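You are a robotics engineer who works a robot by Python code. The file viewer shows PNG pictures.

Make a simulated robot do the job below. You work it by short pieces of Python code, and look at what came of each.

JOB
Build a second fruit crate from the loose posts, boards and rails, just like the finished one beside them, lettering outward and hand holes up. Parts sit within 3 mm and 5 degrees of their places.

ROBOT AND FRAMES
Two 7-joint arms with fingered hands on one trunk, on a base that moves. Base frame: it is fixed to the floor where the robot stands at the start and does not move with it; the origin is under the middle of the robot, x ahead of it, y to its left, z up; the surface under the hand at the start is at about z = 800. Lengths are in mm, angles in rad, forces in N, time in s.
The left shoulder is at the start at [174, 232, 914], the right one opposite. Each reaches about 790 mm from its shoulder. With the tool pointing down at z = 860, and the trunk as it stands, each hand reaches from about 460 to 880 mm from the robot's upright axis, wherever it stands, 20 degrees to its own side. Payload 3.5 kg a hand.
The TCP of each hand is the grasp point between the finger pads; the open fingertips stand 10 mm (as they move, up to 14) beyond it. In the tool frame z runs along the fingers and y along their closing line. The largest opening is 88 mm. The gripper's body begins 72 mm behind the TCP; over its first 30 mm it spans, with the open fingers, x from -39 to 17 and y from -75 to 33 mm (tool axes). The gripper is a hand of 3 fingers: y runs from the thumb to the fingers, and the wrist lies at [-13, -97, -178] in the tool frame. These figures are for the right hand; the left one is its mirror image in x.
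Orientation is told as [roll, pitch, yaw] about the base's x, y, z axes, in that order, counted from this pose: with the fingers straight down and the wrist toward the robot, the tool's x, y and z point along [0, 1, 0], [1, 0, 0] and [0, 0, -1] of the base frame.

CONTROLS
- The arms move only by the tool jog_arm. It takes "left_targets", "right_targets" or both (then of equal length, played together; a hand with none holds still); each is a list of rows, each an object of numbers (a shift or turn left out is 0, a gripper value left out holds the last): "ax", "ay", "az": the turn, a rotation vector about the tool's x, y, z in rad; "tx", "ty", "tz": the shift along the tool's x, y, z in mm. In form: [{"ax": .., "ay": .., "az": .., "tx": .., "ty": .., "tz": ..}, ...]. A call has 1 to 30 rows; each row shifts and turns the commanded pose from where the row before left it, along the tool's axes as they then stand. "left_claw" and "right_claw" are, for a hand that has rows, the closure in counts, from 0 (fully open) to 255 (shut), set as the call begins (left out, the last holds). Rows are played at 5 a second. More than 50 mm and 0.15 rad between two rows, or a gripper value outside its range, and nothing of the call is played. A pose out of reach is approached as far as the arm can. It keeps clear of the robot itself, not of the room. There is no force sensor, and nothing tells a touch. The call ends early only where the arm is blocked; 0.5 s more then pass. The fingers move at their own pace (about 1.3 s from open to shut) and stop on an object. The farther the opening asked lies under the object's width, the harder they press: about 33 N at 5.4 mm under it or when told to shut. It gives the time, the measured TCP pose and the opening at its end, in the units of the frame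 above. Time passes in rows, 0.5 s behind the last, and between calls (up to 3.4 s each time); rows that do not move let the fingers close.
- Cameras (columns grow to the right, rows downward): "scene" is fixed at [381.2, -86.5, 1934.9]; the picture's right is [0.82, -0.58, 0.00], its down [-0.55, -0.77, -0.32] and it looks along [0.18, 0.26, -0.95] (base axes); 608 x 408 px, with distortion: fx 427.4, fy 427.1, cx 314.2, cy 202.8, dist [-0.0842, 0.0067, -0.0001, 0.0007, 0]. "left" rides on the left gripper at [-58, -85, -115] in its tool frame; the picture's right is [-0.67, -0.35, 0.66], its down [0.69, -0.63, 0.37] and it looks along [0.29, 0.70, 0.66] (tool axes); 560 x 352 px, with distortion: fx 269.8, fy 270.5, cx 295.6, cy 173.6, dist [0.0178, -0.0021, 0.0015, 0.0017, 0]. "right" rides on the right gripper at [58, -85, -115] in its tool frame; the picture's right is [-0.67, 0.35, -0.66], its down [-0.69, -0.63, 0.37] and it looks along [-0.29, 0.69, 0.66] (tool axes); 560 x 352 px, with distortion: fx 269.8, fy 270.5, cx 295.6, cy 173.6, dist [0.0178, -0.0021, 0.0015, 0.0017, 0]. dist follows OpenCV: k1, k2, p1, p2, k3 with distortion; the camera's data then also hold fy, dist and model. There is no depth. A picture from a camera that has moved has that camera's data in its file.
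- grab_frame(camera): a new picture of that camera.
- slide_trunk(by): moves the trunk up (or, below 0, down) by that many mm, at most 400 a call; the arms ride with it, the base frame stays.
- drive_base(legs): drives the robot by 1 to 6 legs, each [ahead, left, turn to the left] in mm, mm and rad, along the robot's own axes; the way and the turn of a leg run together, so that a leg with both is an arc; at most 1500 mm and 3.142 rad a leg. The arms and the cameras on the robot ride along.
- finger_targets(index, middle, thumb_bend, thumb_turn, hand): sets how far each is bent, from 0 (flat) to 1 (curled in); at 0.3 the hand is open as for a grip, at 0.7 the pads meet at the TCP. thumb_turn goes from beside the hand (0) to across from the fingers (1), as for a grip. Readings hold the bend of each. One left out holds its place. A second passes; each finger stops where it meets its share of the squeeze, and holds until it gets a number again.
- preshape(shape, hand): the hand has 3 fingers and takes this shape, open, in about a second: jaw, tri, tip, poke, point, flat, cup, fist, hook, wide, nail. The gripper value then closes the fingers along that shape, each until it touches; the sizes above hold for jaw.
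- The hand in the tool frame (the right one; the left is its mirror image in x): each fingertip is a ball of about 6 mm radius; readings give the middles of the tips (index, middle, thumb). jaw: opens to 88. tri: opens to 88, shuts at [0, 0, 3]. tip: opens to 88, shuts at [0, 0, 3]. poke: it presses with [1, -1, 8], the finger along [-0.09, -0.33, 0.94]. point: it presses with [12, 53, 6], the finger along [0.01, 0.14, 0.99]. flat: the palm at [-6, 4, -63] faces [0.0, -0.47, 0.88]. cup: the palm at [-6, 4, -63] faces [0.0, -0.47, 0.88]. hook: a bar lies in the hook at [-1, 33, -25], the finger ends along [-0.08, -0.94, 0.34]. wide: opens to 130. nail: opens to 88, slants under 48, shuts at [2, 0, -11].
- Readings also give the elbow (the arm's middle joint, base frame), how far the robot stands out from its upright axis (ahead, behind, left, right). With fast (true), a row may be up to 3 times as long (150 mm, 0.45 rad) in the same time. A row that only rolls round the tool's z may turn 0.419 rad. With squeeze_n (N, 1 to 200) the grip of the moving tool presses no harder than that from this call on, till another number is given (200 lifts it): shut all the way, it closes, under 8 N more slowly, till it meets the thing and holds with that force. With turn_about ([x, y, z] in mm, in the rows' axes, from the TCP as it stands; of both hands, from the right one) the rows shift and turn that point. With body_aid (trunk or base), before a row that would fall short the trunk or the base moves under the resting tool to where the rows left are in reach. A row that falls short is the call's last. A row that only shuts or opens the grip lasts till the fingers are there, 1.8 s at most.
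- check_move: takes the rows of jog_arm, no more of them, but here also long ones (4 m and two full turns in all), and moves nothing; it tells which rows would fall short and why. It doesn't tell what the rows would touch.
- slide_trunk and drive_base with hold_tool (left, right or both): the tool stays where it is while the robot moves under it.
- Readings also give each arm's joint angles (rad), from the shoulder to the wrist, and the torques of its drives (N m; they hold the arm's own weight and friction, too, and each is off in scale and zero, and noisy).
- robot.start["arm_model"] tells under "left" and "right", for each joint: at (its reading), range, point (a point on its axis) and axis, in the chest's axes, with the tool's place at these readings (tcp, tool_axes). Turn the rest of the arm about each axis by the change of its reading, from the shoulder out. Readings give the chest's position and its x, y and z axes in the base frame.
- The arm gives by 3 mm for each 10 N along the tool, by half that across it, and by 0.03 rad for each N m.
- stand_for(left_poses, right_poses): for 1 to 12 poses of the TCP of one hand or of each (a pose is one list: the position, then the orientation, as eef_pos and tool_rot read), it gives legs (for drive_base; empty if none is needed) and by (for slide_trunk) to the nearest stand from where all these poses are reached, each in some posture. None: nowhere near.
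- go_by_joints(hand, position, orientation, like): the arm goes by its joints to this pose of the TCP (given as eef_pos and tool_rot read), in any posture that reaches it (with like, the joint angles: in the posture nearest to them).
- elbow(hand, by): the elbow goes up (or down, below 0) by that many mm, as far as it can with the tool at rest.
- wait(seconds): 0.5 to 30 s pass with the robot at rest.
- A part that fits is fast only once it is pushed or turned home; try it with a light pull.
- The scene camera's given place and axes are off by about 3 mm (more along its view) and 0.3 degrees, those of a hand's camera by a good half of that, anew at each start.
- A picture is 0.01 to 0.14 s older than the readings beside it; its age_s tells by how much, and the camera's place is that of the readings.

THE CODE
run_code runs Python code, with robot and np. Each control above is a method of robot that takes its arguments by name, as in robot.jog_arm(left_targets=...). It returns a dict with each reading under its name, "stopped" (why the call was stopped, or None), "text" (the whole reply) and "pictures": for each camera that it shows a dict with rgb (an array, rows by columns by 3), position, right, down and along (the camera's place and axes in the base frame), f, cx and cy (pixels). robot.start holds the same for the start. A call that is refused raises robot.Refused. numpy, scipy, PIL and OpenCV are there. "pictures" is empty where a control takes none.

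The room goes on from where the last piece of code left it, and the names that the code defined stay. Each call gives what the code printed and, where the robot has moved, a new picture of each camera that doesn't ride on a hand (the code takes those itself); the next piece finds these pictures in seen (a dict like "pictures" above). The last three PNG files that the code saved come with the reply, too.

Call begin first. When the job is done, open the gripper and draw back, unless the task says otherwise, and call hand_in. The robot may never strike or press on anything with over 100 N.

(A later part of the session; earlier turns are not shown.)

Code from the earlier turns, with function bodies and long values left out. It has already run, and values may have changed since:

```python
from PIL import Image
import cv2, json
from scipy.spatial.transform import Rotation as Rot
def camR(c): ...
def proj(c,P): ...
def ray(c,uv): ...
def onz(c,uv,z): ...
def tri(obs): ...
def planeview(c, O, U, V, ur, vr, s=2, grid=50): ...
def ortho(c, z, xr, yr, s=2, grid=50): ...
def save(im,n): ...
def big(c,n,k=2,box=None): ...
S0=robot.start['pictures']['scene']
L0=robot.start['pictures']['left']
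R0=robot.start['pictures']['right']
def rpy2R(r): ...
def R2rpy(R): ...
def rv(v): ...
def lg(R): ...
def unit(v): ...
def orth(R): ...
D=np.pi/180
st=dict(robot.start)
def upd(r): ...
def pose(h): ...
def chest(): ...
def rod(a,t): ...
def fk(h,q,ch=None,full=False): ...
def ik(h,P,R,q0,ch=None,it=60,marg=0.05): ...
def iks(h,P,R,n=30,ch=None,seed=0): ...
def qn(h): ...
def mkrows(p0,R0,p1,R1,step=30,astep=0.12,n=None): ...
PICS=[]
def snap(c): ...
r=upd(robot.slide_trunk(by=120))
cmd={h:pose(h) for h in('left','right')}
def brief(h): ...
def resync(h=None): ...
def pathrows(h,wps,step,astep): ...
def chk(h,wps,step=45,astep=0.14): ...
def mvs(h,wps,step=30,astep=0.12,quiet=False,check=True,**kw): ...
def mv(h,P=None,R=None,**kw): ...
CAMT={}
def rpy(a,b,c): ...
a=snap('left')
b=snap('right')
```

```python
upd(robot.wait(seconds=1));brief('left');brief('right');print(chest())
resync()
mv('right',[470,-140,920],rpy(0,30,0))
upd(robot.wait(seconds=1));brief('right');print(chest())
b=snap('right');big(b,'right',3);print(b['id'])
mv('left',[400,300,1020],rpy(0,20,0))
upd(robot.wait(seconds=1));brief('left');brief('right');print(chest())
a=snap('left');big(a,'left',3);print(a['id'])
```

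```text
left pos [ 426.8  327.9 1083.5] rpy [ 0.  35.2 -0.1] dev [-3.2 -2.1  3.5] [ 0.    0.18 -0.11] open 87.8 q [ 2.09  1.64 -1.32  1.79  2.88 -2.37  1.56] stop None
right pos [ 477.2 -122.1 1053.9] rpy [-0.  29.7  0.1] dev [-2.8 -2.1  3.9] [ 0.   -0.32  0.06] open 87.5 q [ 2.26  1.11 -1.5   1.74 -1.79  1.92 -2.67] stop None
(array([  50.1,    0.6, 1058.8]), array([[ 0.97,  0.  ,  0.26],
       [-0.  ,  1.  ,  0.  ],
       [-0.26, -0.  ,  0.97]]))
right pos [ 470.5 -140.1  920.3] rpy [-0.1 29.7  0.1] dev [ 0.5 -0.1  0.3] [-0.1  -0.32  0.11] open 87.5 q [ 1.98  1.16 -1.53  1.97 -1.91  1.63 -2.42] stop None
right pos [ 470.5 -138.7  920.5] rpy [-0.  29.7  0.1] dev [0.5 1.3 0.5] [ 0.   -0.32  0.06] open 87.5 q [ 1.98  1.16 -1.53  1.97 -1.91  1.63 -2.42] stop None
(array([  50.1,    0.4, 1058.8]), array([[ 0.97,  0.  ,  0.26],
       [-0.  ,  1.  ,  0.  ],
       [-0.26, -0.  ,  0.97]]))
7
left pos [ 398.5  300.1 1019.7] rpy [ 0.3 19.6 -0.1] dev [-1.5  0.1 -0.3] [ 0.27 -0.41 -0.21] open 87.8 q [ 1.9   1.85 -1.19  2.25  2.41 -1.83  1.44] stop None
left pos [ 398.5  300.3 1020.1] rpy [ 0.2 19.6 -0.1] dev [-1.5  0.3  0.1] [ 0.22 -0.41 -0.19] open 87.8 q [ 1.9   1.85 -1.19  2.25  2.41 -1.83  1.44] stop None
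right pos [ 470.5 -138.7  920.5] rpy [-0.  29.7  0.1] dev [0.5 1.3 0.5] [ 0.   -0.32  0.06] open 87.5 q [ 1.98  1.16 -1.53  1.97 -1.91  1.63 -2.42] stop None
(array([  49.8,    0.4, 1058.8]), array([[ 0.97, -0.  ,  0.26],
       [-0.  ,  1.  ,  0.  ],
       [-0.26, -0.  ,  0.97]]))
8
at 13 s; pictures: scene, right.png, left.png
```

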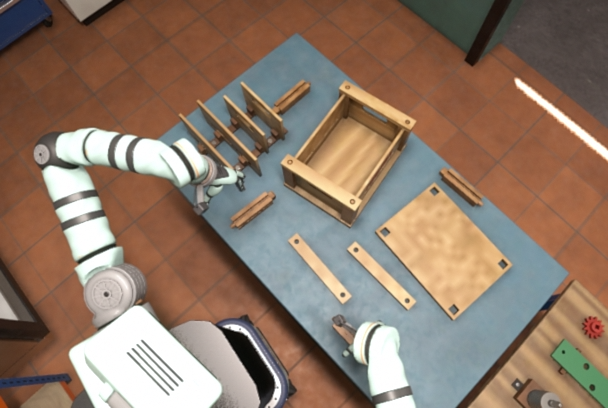

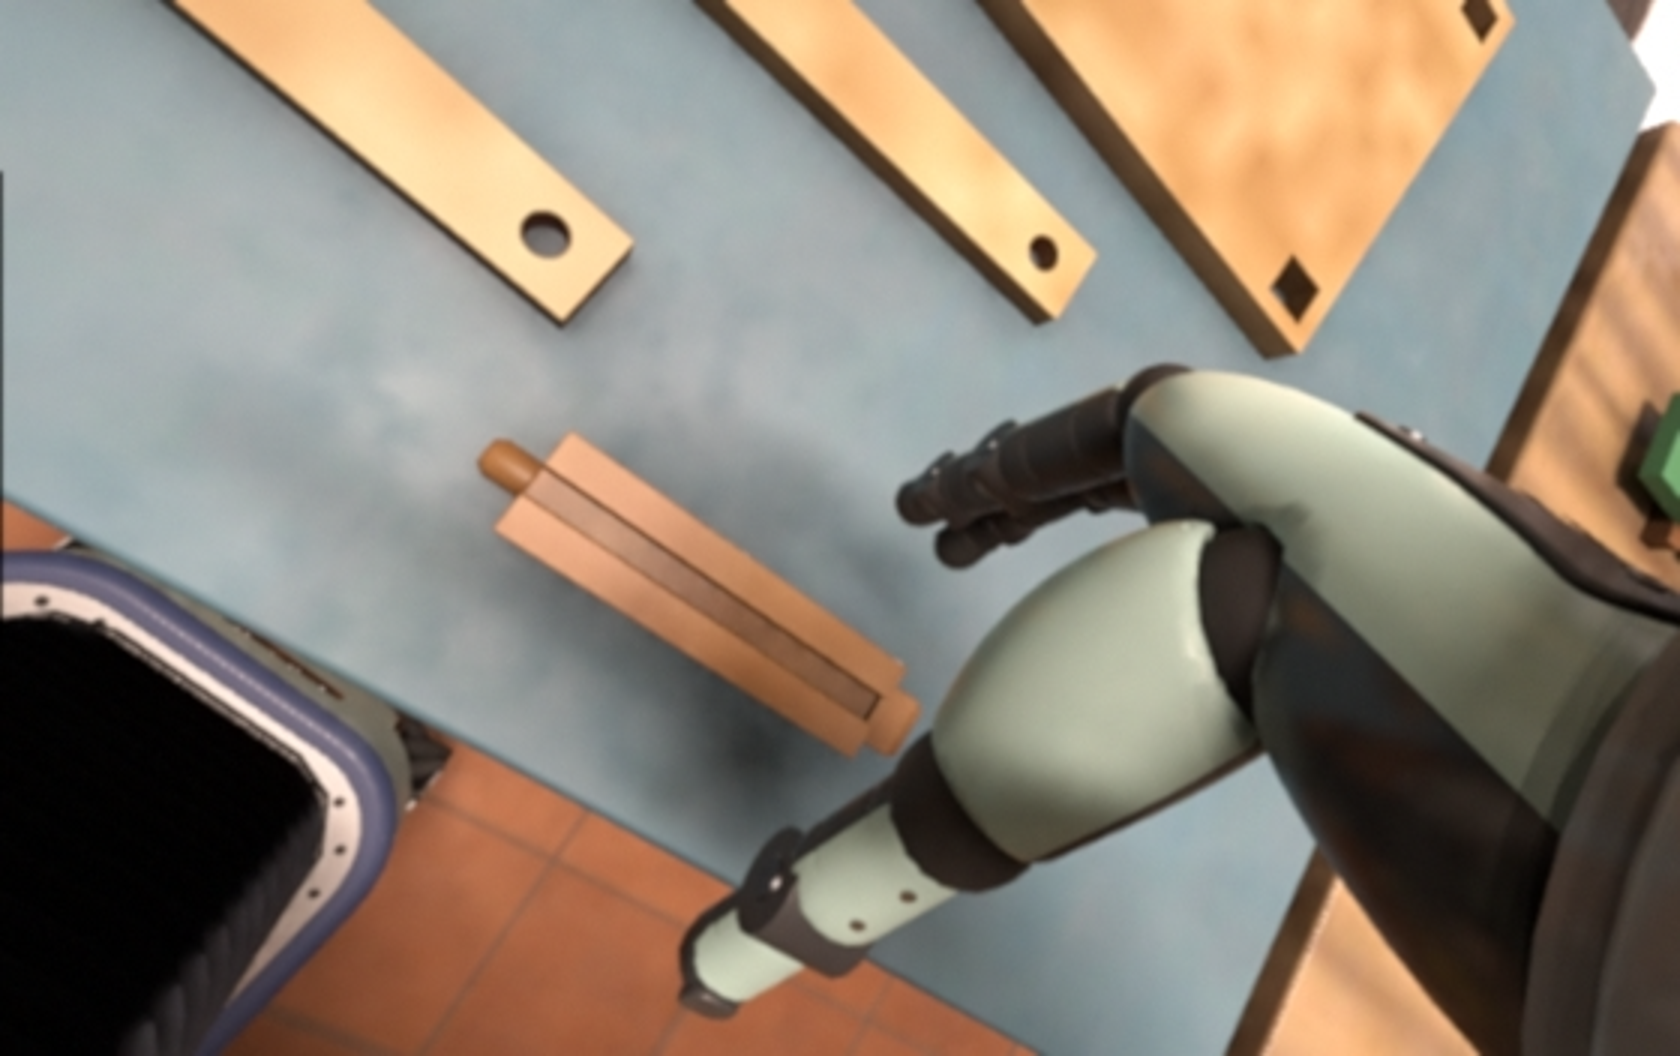

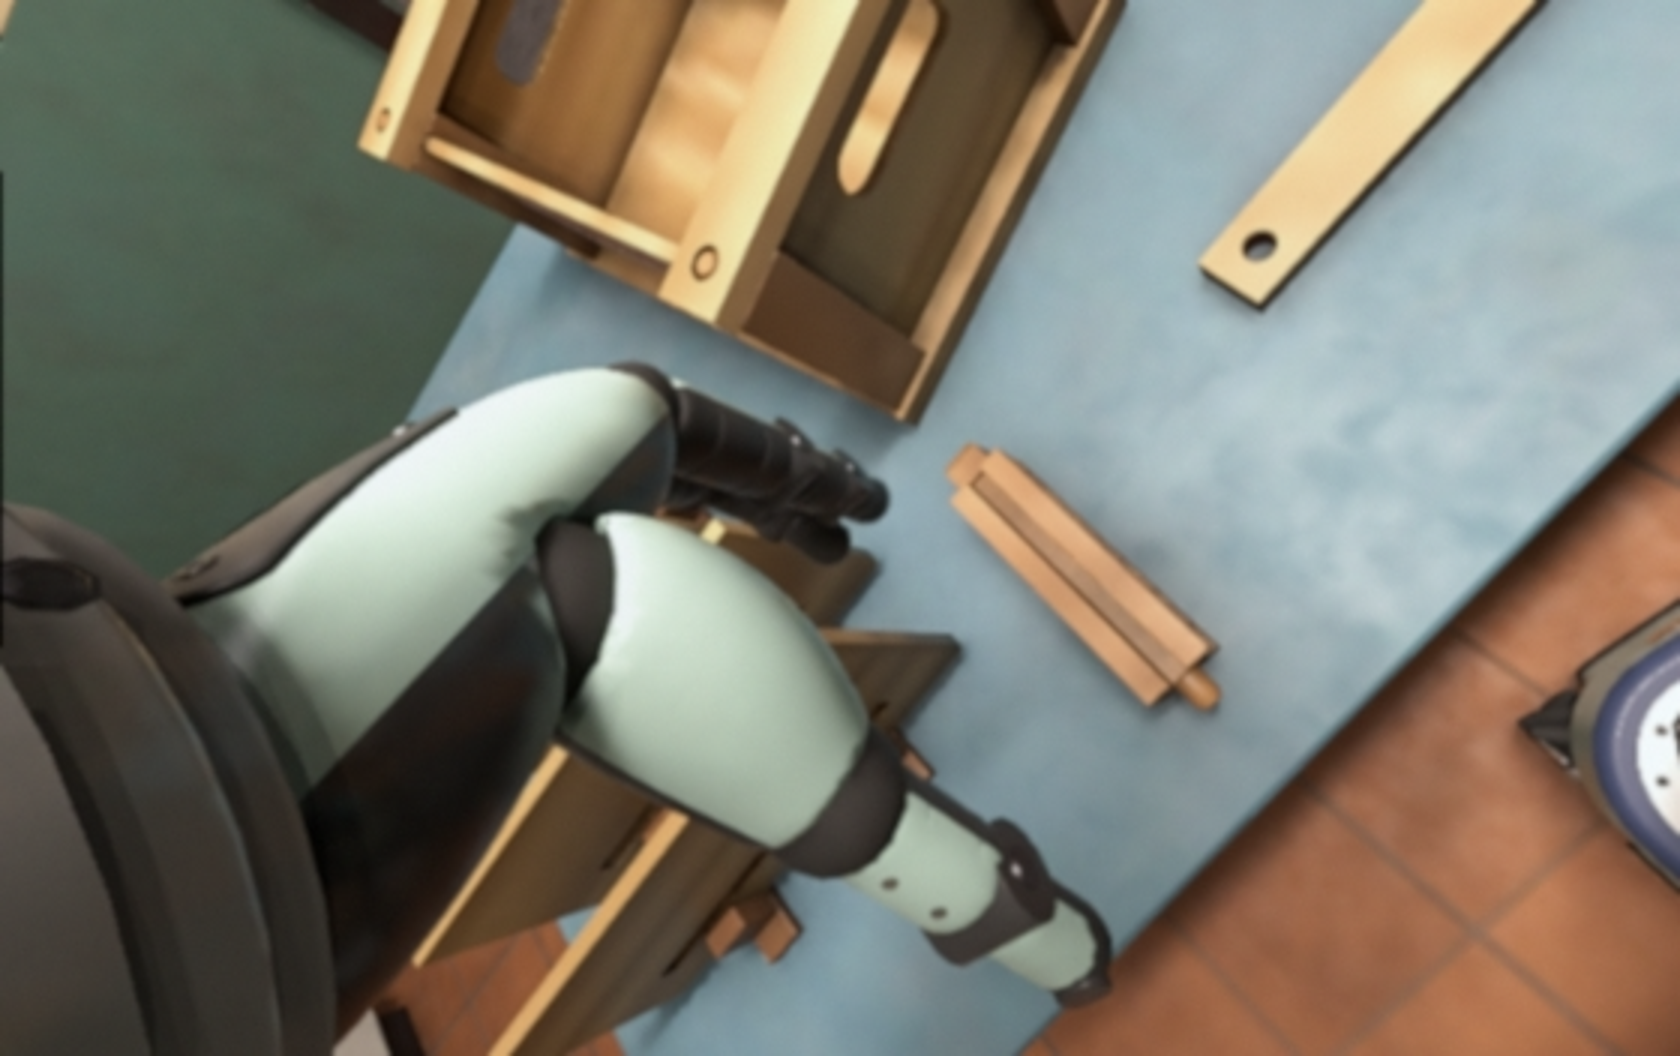

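```python
P=PICS
def T(*obs):
    p,e=tri([(PICS[i],np.array([u,v])/k-0.5+0.5/k) for i,u,v,k in obs]);return p,np.array(e).tolist()
print('crate near-left peg',T((0,869,485,3),(1,614,295,2),(3,722,371,2),(5,519,147,2),(8,705,262,3)))
print('crate near-right peg',T((0,1057,604,3),(3,867,135,2),(4,272,125,2)))
print('crate far-left peg',T((0,1043,261,3),(1,444,213,2),(3,537,273,2),(8,383,120,3)))
print('crate base corner',T((0,853,555,3),(1,748,417,2),(3,812,457,2),(8,915,424,3)))
print('rail1 hole R',T((0,1028,884,3),(2,304,387,2),(4,262,432,2),(6,373,252,2),(7,546,234,3)))
print('rail2 hole R',T((0,1221,902,3),(2,497,373,2),(4,439,410,2),(6,603,245,2),(7,1043,252,3)))
print('plate hole NR',T((0,1360,928,3),(2,594,377,2),(4,532,408,2),(7,1296,289,3)))
print('board1 top left',T((0,540,343,3),(5,407,651,2)))
print('board2 top left',T((0,596,302,3),(5,350,586,2),(8,417,966,3)))
print('board3 top left',T((0,675,288,3),(3,508,636,2),(1,378,628,2)))
print('board4 top left',T((0,727,247,3),(3,487,572,2),(1,365,554,2)))
print('board4 top right',T((0,843,361,3),(3,596,437,2)))
print('board3 top right',T((0,791,403,3),(3,632,488,2)))
print('post A corner',T((7,573,432,3),(6,384,339,2),(4,276,494,2),(2,326,461,2)))
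print('post A corner',T((7,495,527,3),(6,354,378,2),(4,247,531,2),(2,293,506,2)))
print('post A corner',T((7,851,757,3),(6,506,476,2)))
print('robot column corner screw',T((7,339,849,3),(6,252,544,2)))
print('robot column corner screw',T((7,41,601,3),(6,90,405,2)))
print('wheel',T((7,452,752,3),(6,312,492,2)))
```

```text
crate near-left peg (array([584.96, 306.82, 956.17]), [[0.4, 0.3], [-0.5, 0.2], [1.1, -0.0], [0.1, -0.1], [-1.7, 0.9]])
crate near-right peg (array([650.19, 133.31, 954.37]), [[0.3, 0.1], [0.0, -0.0], [-0.5, -0.3]])
crate far-left peg (array([835.23, 398.07, 954.94]), [[0.5, 0.5], [-0.4, -0.2], [0.4, -0.1], [-1.0, 1.1]])
crate base corner (array([564.24, 318.56, 804.7 ]), [[0.2, -0.3], [-0.3, -0.4], [1.8, 0.3], [-0.9, 0.6]])
rail1 hole R (array([514.86, -25.17, 810.33]), [[0.2, 0.2], [-0.3, 0.1], [0.5, -0.2], [0.0, -0.7], [-1.2, 0.6]])
rail2 hole R (array([ 639.78, -134.74,  815.4 ]), [[-0.1, 0.4], [0.2, -0.2], [0.4, -0.3], [0.1, -0.1], [-1.4, 0.2]])
plate hole NR (array([ 721.37, -222.87,  821.09]), [[-0.0, 0.7], [0.1, -0.6], [0.3, -0.2], [-1.1, -0.0]])
board1 top left (array([427.03, 607.21, 930.28]), [[0.0, -0.0], [0.1, 0.1]])
board2 top left (array([488.6 , 615.61, 929.56]), [[-0.5, 0.0], [0.1, -0.5], [-0.0, -0.7]])
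board3 top left (array([556.68, 587.77, 926.39]), [[-0.2, -0.2], [0.6, -0.6], [-0.3, 0.4]])
board4 top left (array([618.91, 596.62, 926.42]), [[-0.1, 0.0], [-0.2, -0.4], [0.2, 0.3]])
board4 top right (array([638.06, 430.24, 933.81]), [[-0.1, -0.1], [0.2, -0.1]])
board3 top right (array([577.5 , 420.83, 935.1 ]), [[0.0, 0.0], [-0.1, 0.0]])
post A corner (array([477.2 , -69.56, 827.63]), [[-1.4, 0.2], [0.3, -0.7], [1.1, 0.4], [-0.7, -0.2]])
post A corner (array([446.31, -73.54, 817.6 ]), [[-0.1, -0.3], [-0.5, -0.4], [1.2, 0.7], [-0.9, -0.5]])
post A corner (array([ 462.11, -184.91,  848.73]), [[0.0, -0.0], [-0.0, 0.0]])
robot column corner screw (array([ 150.36, -157.73,  238.34]), [[-0.1, -0.1], [0.1, 0.1]])
robot column corner screw (array([175.41, 131.63, 228.26]), [[-0.0, 0.1], [0.0, -0.0]])
wheel (array([ 201.11, -196.07,  -13.91]), [[-0.2, -0.2], [0.2, 0.2]])
at 13 s; pictures: none, as the robot has not moved
```

```python
for q in PICS[1:]:
    h=q['cam'];p=np.array(q['st'][h+'_eef_pos']);R=rpy2R(q['st'][h+'_tool_rot'])
    print(q['id'],h,R.T@(q['position']-p),np.degrees(lg(camR(q)@R@CAMT[h][1].T)))
def Rz(a): return rv([0,0,a])
ENV={} # name:(centre,R,half)
def addbox(n,c,yaw,half): ENV[n]=(np.array(c,float),Rz(np.radians(yaw)),np.array(half,float))
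addbox('table',[697,158,770],8.2,[300,552,32])
addbox('bench2',[780,-700,770],8.2,[300,315,150])
addbox('crate',[743,265,880],20.3,[156,116,78])
addbox('b1',[443,487,866],8,[6,125,68]);addbox('b2',[505,495,866],8,[6,125,68])
addbox('b3',[567,504,866],7.5,[6,86,68]);addbox('b4',[628,513,866],7.5,[6,86,68])
addbox('rack',[537,500,815],8,[125,70,25])
addbox('plate',[805,-80,809],3.7,[113,154,9])
def hand_sph(h,op=None):
    op=st[h+'_opening'] if op is None else op
    o=op/2+6
    S=[(5,o,2,7),(-9,o,3,7),(0,-o,1,7),(5,o*.75+14,-20,9),(-9,o*.75+14,-20,9),(0,-o*.8-8,-18,10),(0,-o*.5-20,-42,14),(-2,o*.3+28,-45,17),(-4,20,-65,20),(-2,-35,-68,21),
       (-8,-5,-85,28),(-10,-28,-98,33),(-13,-50,-115,42),(-13,-75,-148,46),(-13,-97,-178,50),(58,-85,-115,22),(35,-72,-118,12)]
    S=np.array(S,float)
    if h=='left': S[:,0]*=-1
    return S
def sdf(Pn,skip=()):
    out=np.full(len(Pn),1e9);nm=np.array(['']*len(Pn),object)
    for n,(c,R,hf) in ENV.items():
        if n in skip: continue
        d=np.abs((Pn-c)@R)-hf
        s=np.linalg.norm(np.maximum(d,0),axis=1)+np.minimum(d.max(1),0)
        nm[s<out]=n;out=np.minimum(out,s)
    return out,nm
def arm_sph(h,q,ch=None):
    p,r,pts,axs=fk(h,q,ch,True);S=[]
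    for a,b,n in((2,3,4),(3,4,2),(4,5,4)):
        for t in np.linspace(0,1,n+1): S.append(np.r_[pts[a]*(1-t)+pts[b]*t,55])
    return np.array(S)
def clear(h,Pp,R,q=None,ch=None,op=None,skip=(),tips=True):
    S=hand_sph(h,op);S=np.c_[S[:,:3]@R.T+Pp,S[:,3]]
    if not tips: S=S[6:]
    if q is not None: S=np.r_[S,arm_sph(h,q,ch)]
    d,nm=sdf(S[:,:3],skip);d=d-S[:,3];i=d.argmin()
    return round(d[i],1),nm[i],int(i)
def pathclear(h,wps,op=None,skip=(),tips=True):
    p,R=cmd[h];q=qn(h);worst=(1e9,)
    for P1,R1 in wps:
        P1=p if P1 is None else np.array(P1,float);R1=R if R1 is None else R1
        w=lg(R.T@R1);n=max(1,int(max(np.linalg.norm(P1-p)/15,np.linalg.norm(w)/0.08)))
        for t in np.linspace(0,1,n+1)[1:]:
            pp=p+(P1-p)*t;RR=R@rv(w*t);q,ok=ik(h,pp,RR,q,it=15)
            c=clear(h,pp,RR,q,None,op,skip,tips)
            if c[0]<worst[0]: worst=c
        p,R=P1,R1
    return worst
def smv(h,wps,minc=15,skip=(),tips=True,**kw):
    c=pathclear(h,wps,skip=skip,tips=tips)
    if c[0]<minc: raise RuntimeError('clearance %s'%(c,))
    return mvs(h,wps,**kw)
def lookposes(h,C,Tg,uv=None):
    uv=uv or ((190,130) if h=='right' else (390,130))
    ct,cr=CAMT[h]; d=unit([(uv[0]-295.6)/270,(uv[1]-173.6)/270,1])@cr
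    w=unit(np.array(Tg,float)-C);R1=Rot.align_vectors([w],[d])[0].as_matrix()
    for a in np.arange(0,360,10):
        R=rv(w*a*D)@R1; yield np.array(C,float)-R@ct,R
def look(h,C,Tg,uv=None,minc=20,prefer=None,go=True,via=None):
    C=np.array(C,float);cands=[];p0,R0=cmd[h]
    for p,R in lookposes(h,C,Tg,uv):
        if clear(h,p,R)[0]<minc: continue
        cands.append((np.linalg.norm(lg((R0 if prefer is None else prefer).T@R)),p,R))
    cands.sort(key=lambda t:t[0])
    for _,p,R in cands[:14]:
        for wps in ([(p,R)],[(np.r_[p0[:2],max(p0[2],p[2])+60],R0),(np.r_[p[:2],max(p0[2],p[2])+60],R),(p,R)]):
            if pathclear(h,wps)[0]<min(minc,clear(h,p0,R0)[0]-1): continue
            if len(pathrows(h,wps,45,0.14)[0])>30: continue
            t=chk(h,wps)
            if 'fall short' in t: continue
            if not go: return p,R
            mvs(h,wps,step=45,astep=0.14,check=False,quiet=True);upd(robot.wait(seconds=1.0));brief(h)
            return snap(h)
    print('no look pose',h,C,len(cands));return None
def sheet(ids,n,k=1.5,cols=2):
    ims=[]
    for i in ids:
        q=PICS[i] if isinstance(i,(int,np.integer)) else i
        if q is None: continue
        im=np.array(Image.fromarray(q['rgb']).resize((int(560*k),int(352*k)),Image.BICUBIC));cv2.putText(im,str(q['id']),(5,25),0,0.8,(255,0,0),2);ims.append(im)
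    while len(ims)%cols: ims.append(ims[0]*0)
    save(np.vstack([np.hstack(ims[i:i+cols]) for i in range(0,len(ims),cols)]),n)
print(clear('left',*pose('left'),qn('left')),clear('right',*pose('right'),qn('right')))
```

```text
1 left [ -57.94  -85.95 -115.87] [0. 0. 0.]
2 right [  58.3   -86.75 -115.54] [0. 0. 0.]
3 left [ -57.72  -84.8  -116.74] [ 0.09 -0.02  0.03]
4 right [  58.32  -85.36 -116.79] [ 0.17  0.1  -0.14]
5 left [ -57.51  -86.48 -116.81] [ 0.04 -0.02  0.12]
6 right [  57.49  -84.77 -115.25] [ 0.07  0.14 -0.06]
7 right [  57.72  -85.27 -115.19] [ 0.17 -0.02  0.04]
8 left [ -57.52  -84.63 -116.06] [ 0.07 -0.12  0.06]
(np.float64(78.8), 'b1', 1) (np.float64(84.3), 'table', 1)
at 13 s; pictures: none, as the robot has not moved
```

```python
A=np.array([470,-125,815.])
out=[]
for C,Tg in [([380,-120,990],A),([560,-120,980],A),([480,10,970],A),([490,-250,970],A),([560,-20,1020],[560,-20,810]),([600,-120,1000],[720,180,880])]:
    out.append(look('right',C,Tg))
sheet(out,'sheet',1.6)
```

```text
right pos [ 439.8 -194.   866.3] rpy [-5.1 10.1 -4.4] dev [-0.6 -0.7 -0.2] [ 0.08 -0.12 -0.  ] open 87.5 q [ 1.91  1.34 -1.65  2.4  -2.46  1.57 -2.  ] stop None
right pos [ 459.4 -181.7  877.2] rpy [-39.   55.9 -61.1] dev [ 0.4 -0.7 -1.1] [0.05 0.09 0.08] open 87.5 q [ 1.89  0.99 -1.73  1.49 -1.69  2.1  -2.51] stop None
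right pos [ 445.4 -129.5  907.3] rpy [-45.   14.6 -45.3] dev [ 0.5 -0.9 -0.8] [-0.38  0.06 -0.16] open 87.5 q [ 2.26  0.6  -1.96  1.67 -2.03  2.29 -2.25] stop None
right pos [ 407.8 -167.7  869.1] rpy [ -29.    75.1 -110.7] dev [ 1.2 -0.5  1.4] [-0.15 -0.03 -0.09] open 87.5 q [ 1.27  1.57 -1.21  2.13 -1.22  1.13 -1.4 ] stop None
right pos [493.4 -27.2 881.3] rpy [ -6.   37.4 -87.1] dev [ 3.  -1.3  0.6] [-0.09  0.11  0.12] open 87.5 q [ 1.88  0.81 -1.47  1.73 -1.86  1.72 -0.93] stop None
right pos [587.2  12.8 920.1] rpy [114.4  62.   21. ] dev [ 0.4 -0.9 -1.1] [-0.1  -0.03 -0.16] open 87.5 q [ 1.16  0.84 -0.87  1.67 -1.54  0.67 -1.27] stop None
at 33 s; pictures: scene, sheet.png
```

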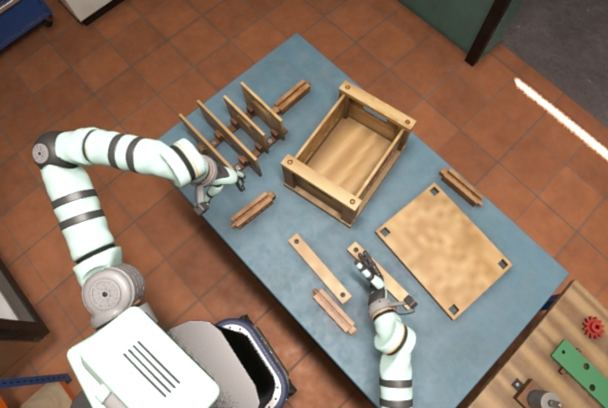

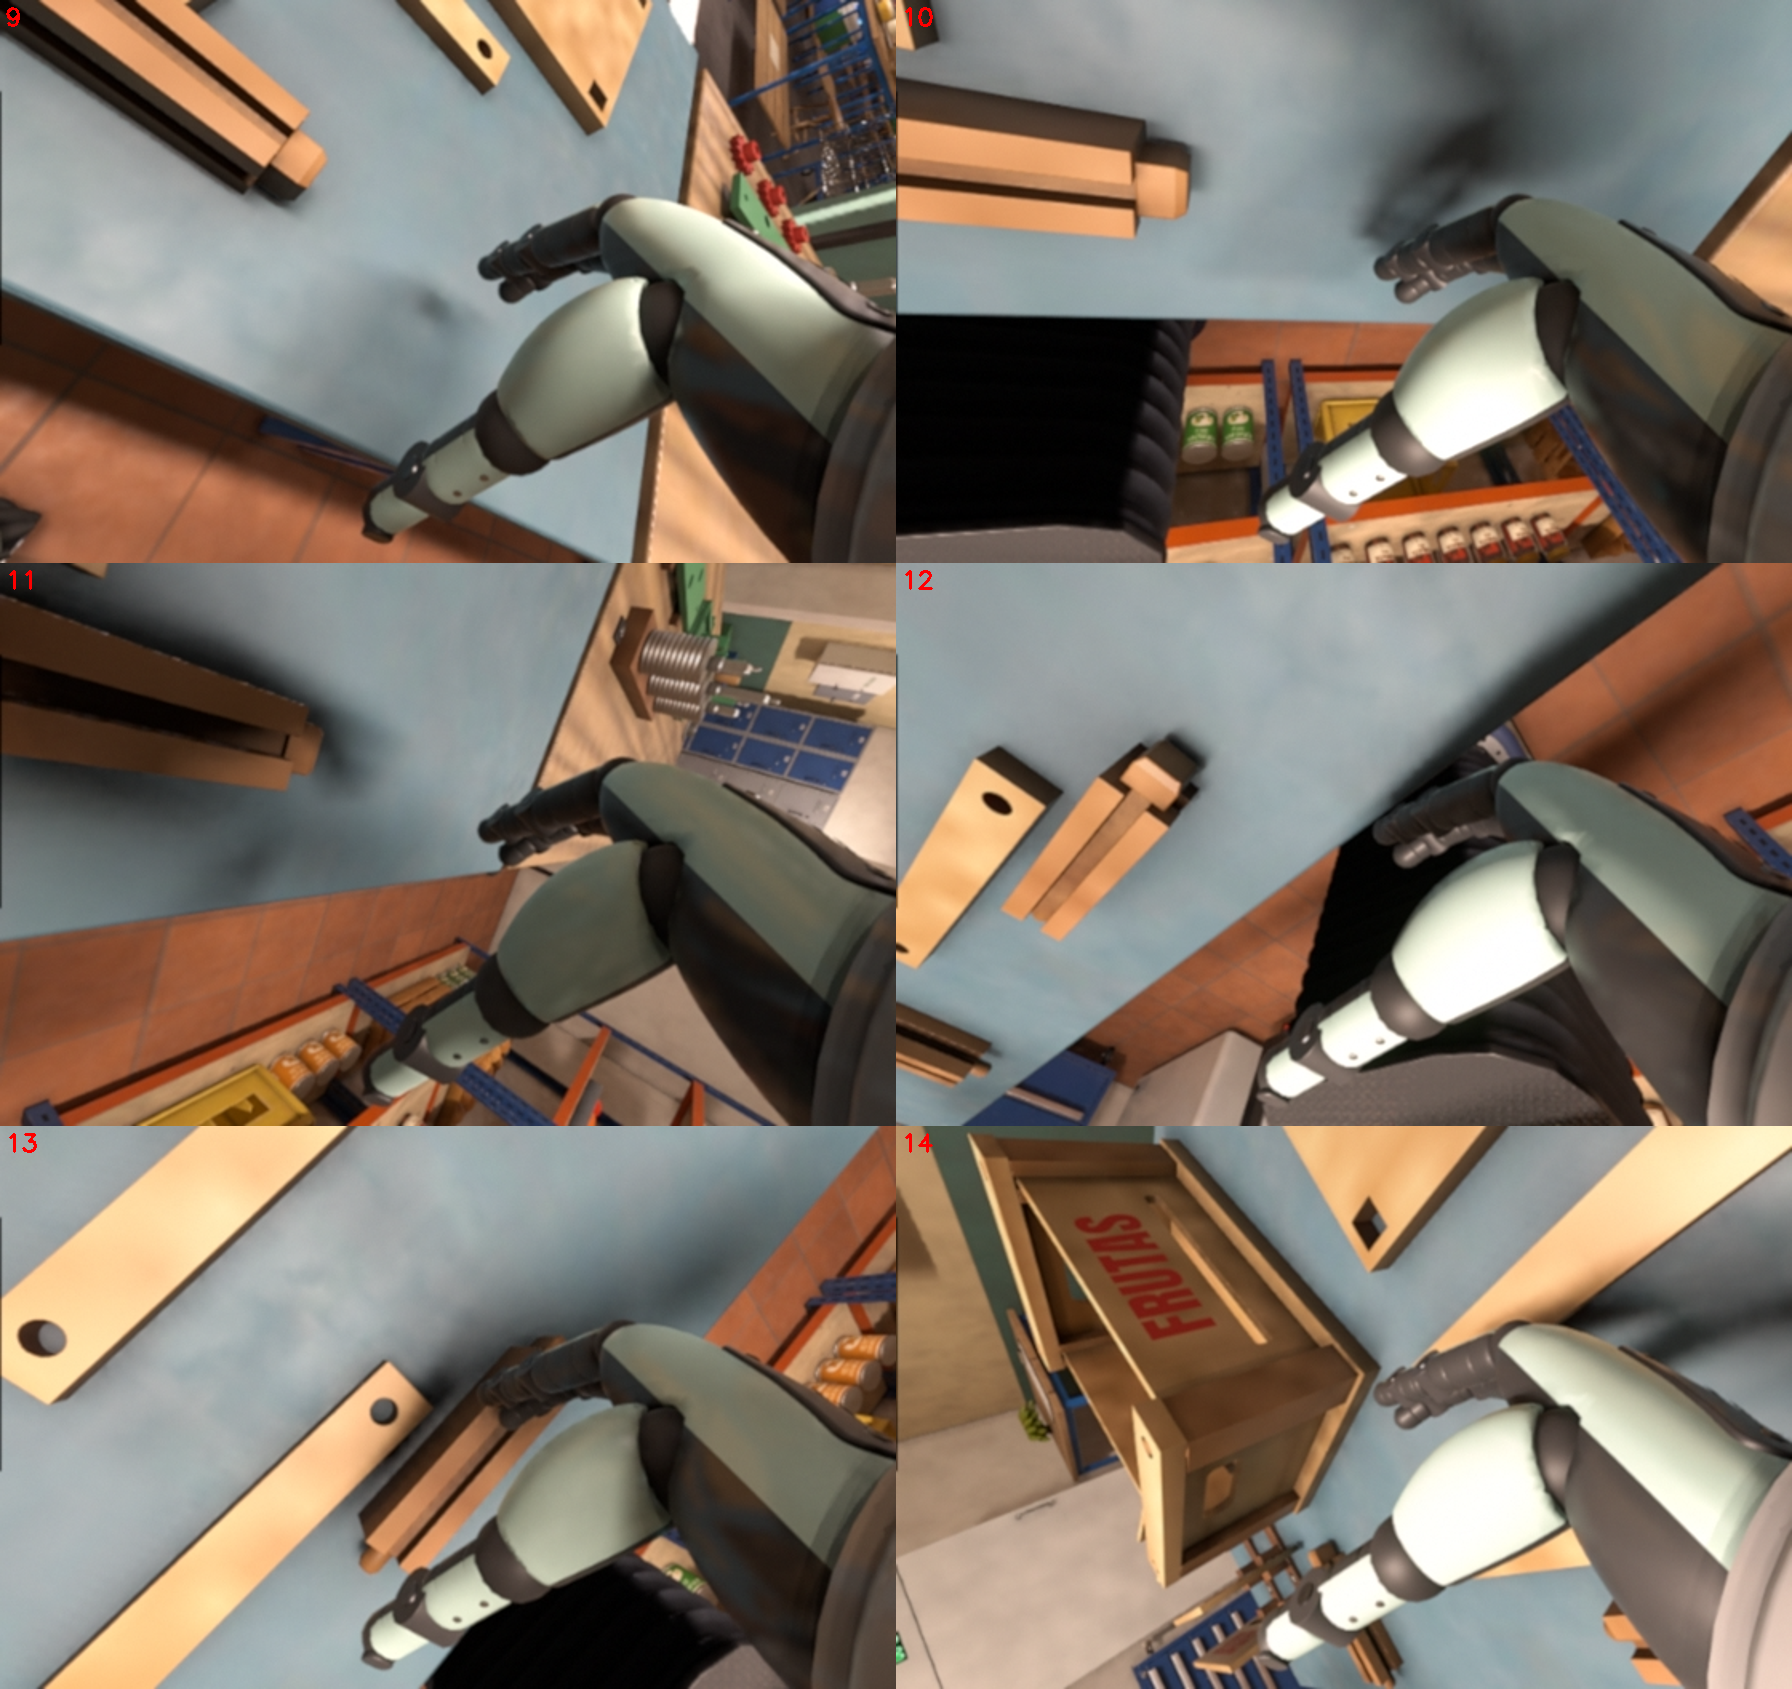

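```python
s=snap('scene')
a=ortho(S0,815,(300,1030),(-350,720),0.85,100);b=ortho(s,815,(300,1030),(-350,720),0.85,100)
d=np.abs(a.astype(int)-b).clip(0,80).astype(np.uint8)*3
save(np.vstack([np.hstack([a,b]),np.hstack([d,d*0])]),'cmp')
big(PICS[12],'p12',6,(40,90,220,260));big(PICS[9],'p9',6,(60,0,240,150))
```

```text
at 33 s; pictures: cmp.png, p12.png, p9.png
```

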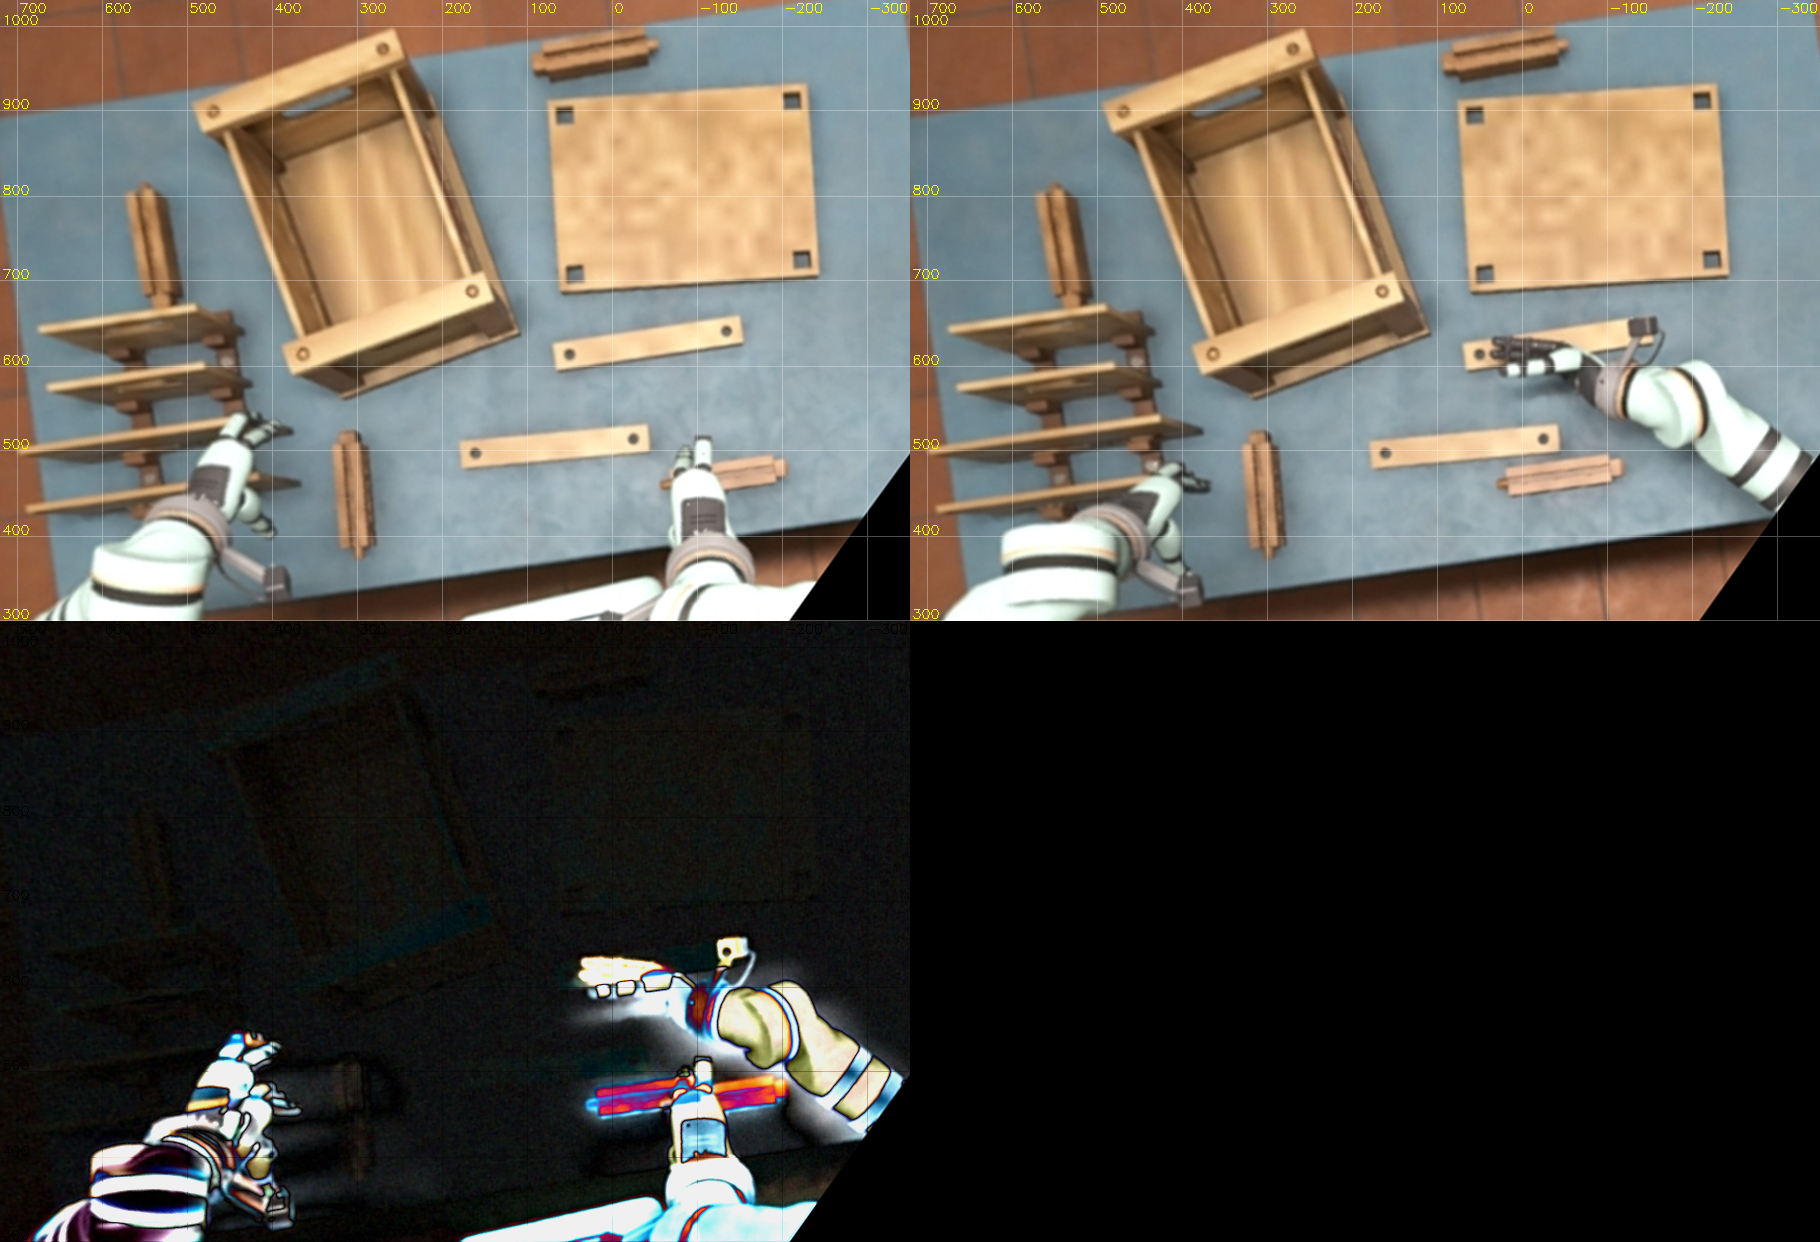

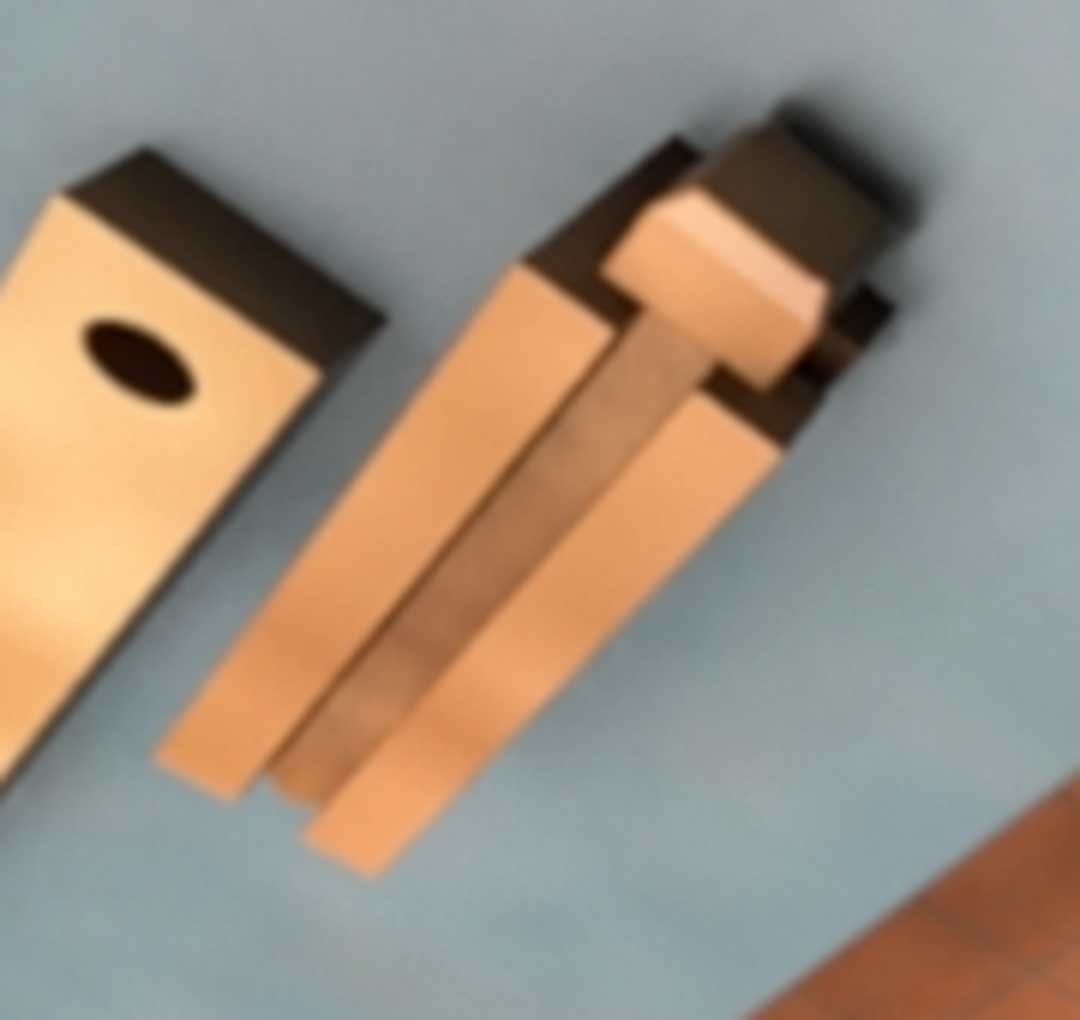

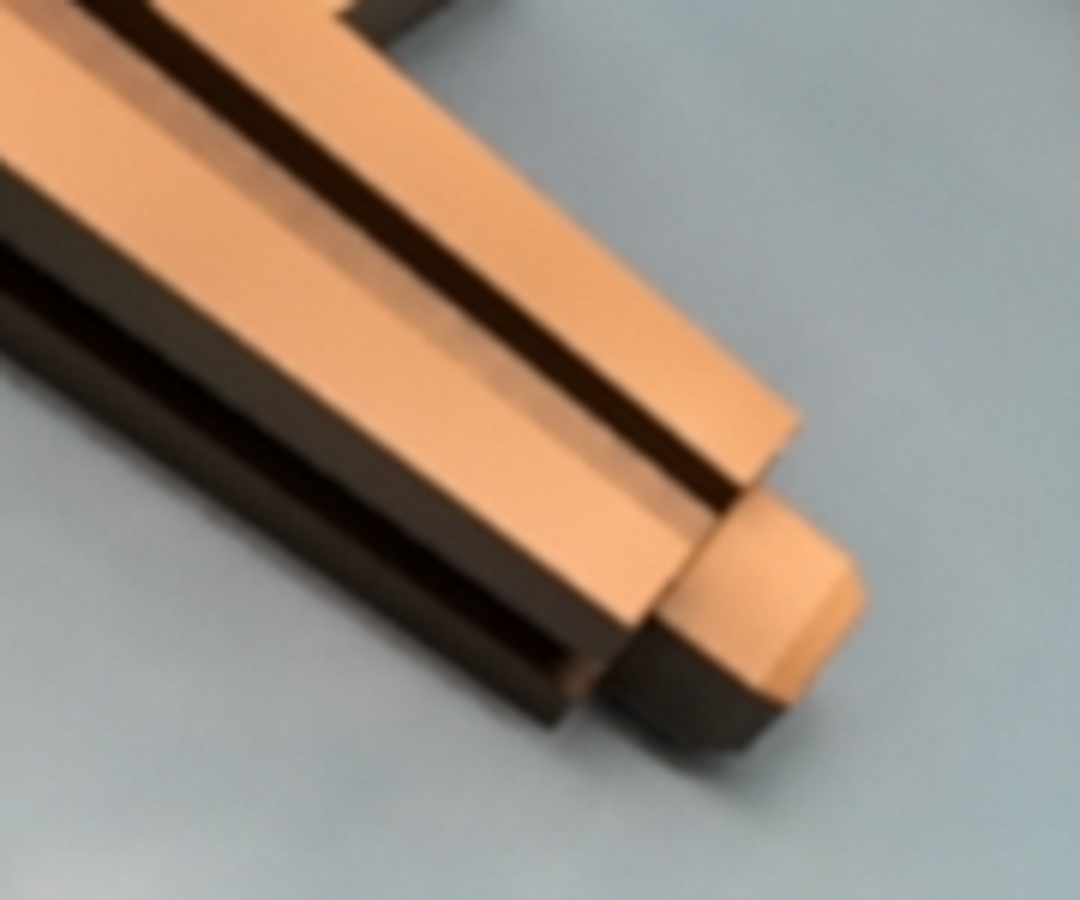

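```python
addbox('postA',[468,-45,816],6,[16,78,16]);addbox('postB',[447,305,816],5,[78,16,16]);addbox('postC',[745,545,816],8,[78,16,16]);addbox('postD',[965,20,816],8,[16,78,16])
out=[]
B=np.array([447,305,815.])
for C,Tg in [([330,230,1010],[480,470,870]),([470,190,980],B),([440,300,1050],B),([300,420,1010],[445,480,865]),([600,300,1080],[560,500,870]),([520,120,1020],[500,100,810])]:
    out.append(look('left',C,Tg))
sheet(out,'sheet',1.6)
```

```text
left pos [ 402.9  367.6 1005.6] rpy [69.8 11.5  6.2] dev [-0.3  0.5 -0.7] [ 0.11 -0.25  0.22] open 87.8 q [ 2.44  1.4  -2.13  2.52  2.25 -2.72  2.11] stop None
no look pose left [470. 190. 980.] 4
left pos [512.2 305.7 912.1] rpy [  6.9  40.  -91.3] dev [1.8 3.  0.7] [-0.32 -0.47  0.14] open 87.8 q [ 1.76  1.38 -1.4   1.88  2.2  -1.74 -0.25] stop None
left pos [350.9 495.9 882. ] rpy [-22.7  -1.3  51.1] dev [ 1.9  1.5 -0.6] [ 0.1  -0.01 -0.01] open 87.8 q [-0.3   0.81  0.91  2.39  1.45 -1.78  1.6 ] stop None
no look pose left [ 600.  300. 1080.] 15
no look pose left [ 520.  120. 1020.] 24
at 48 s; pictures: scene, sheet.png
```

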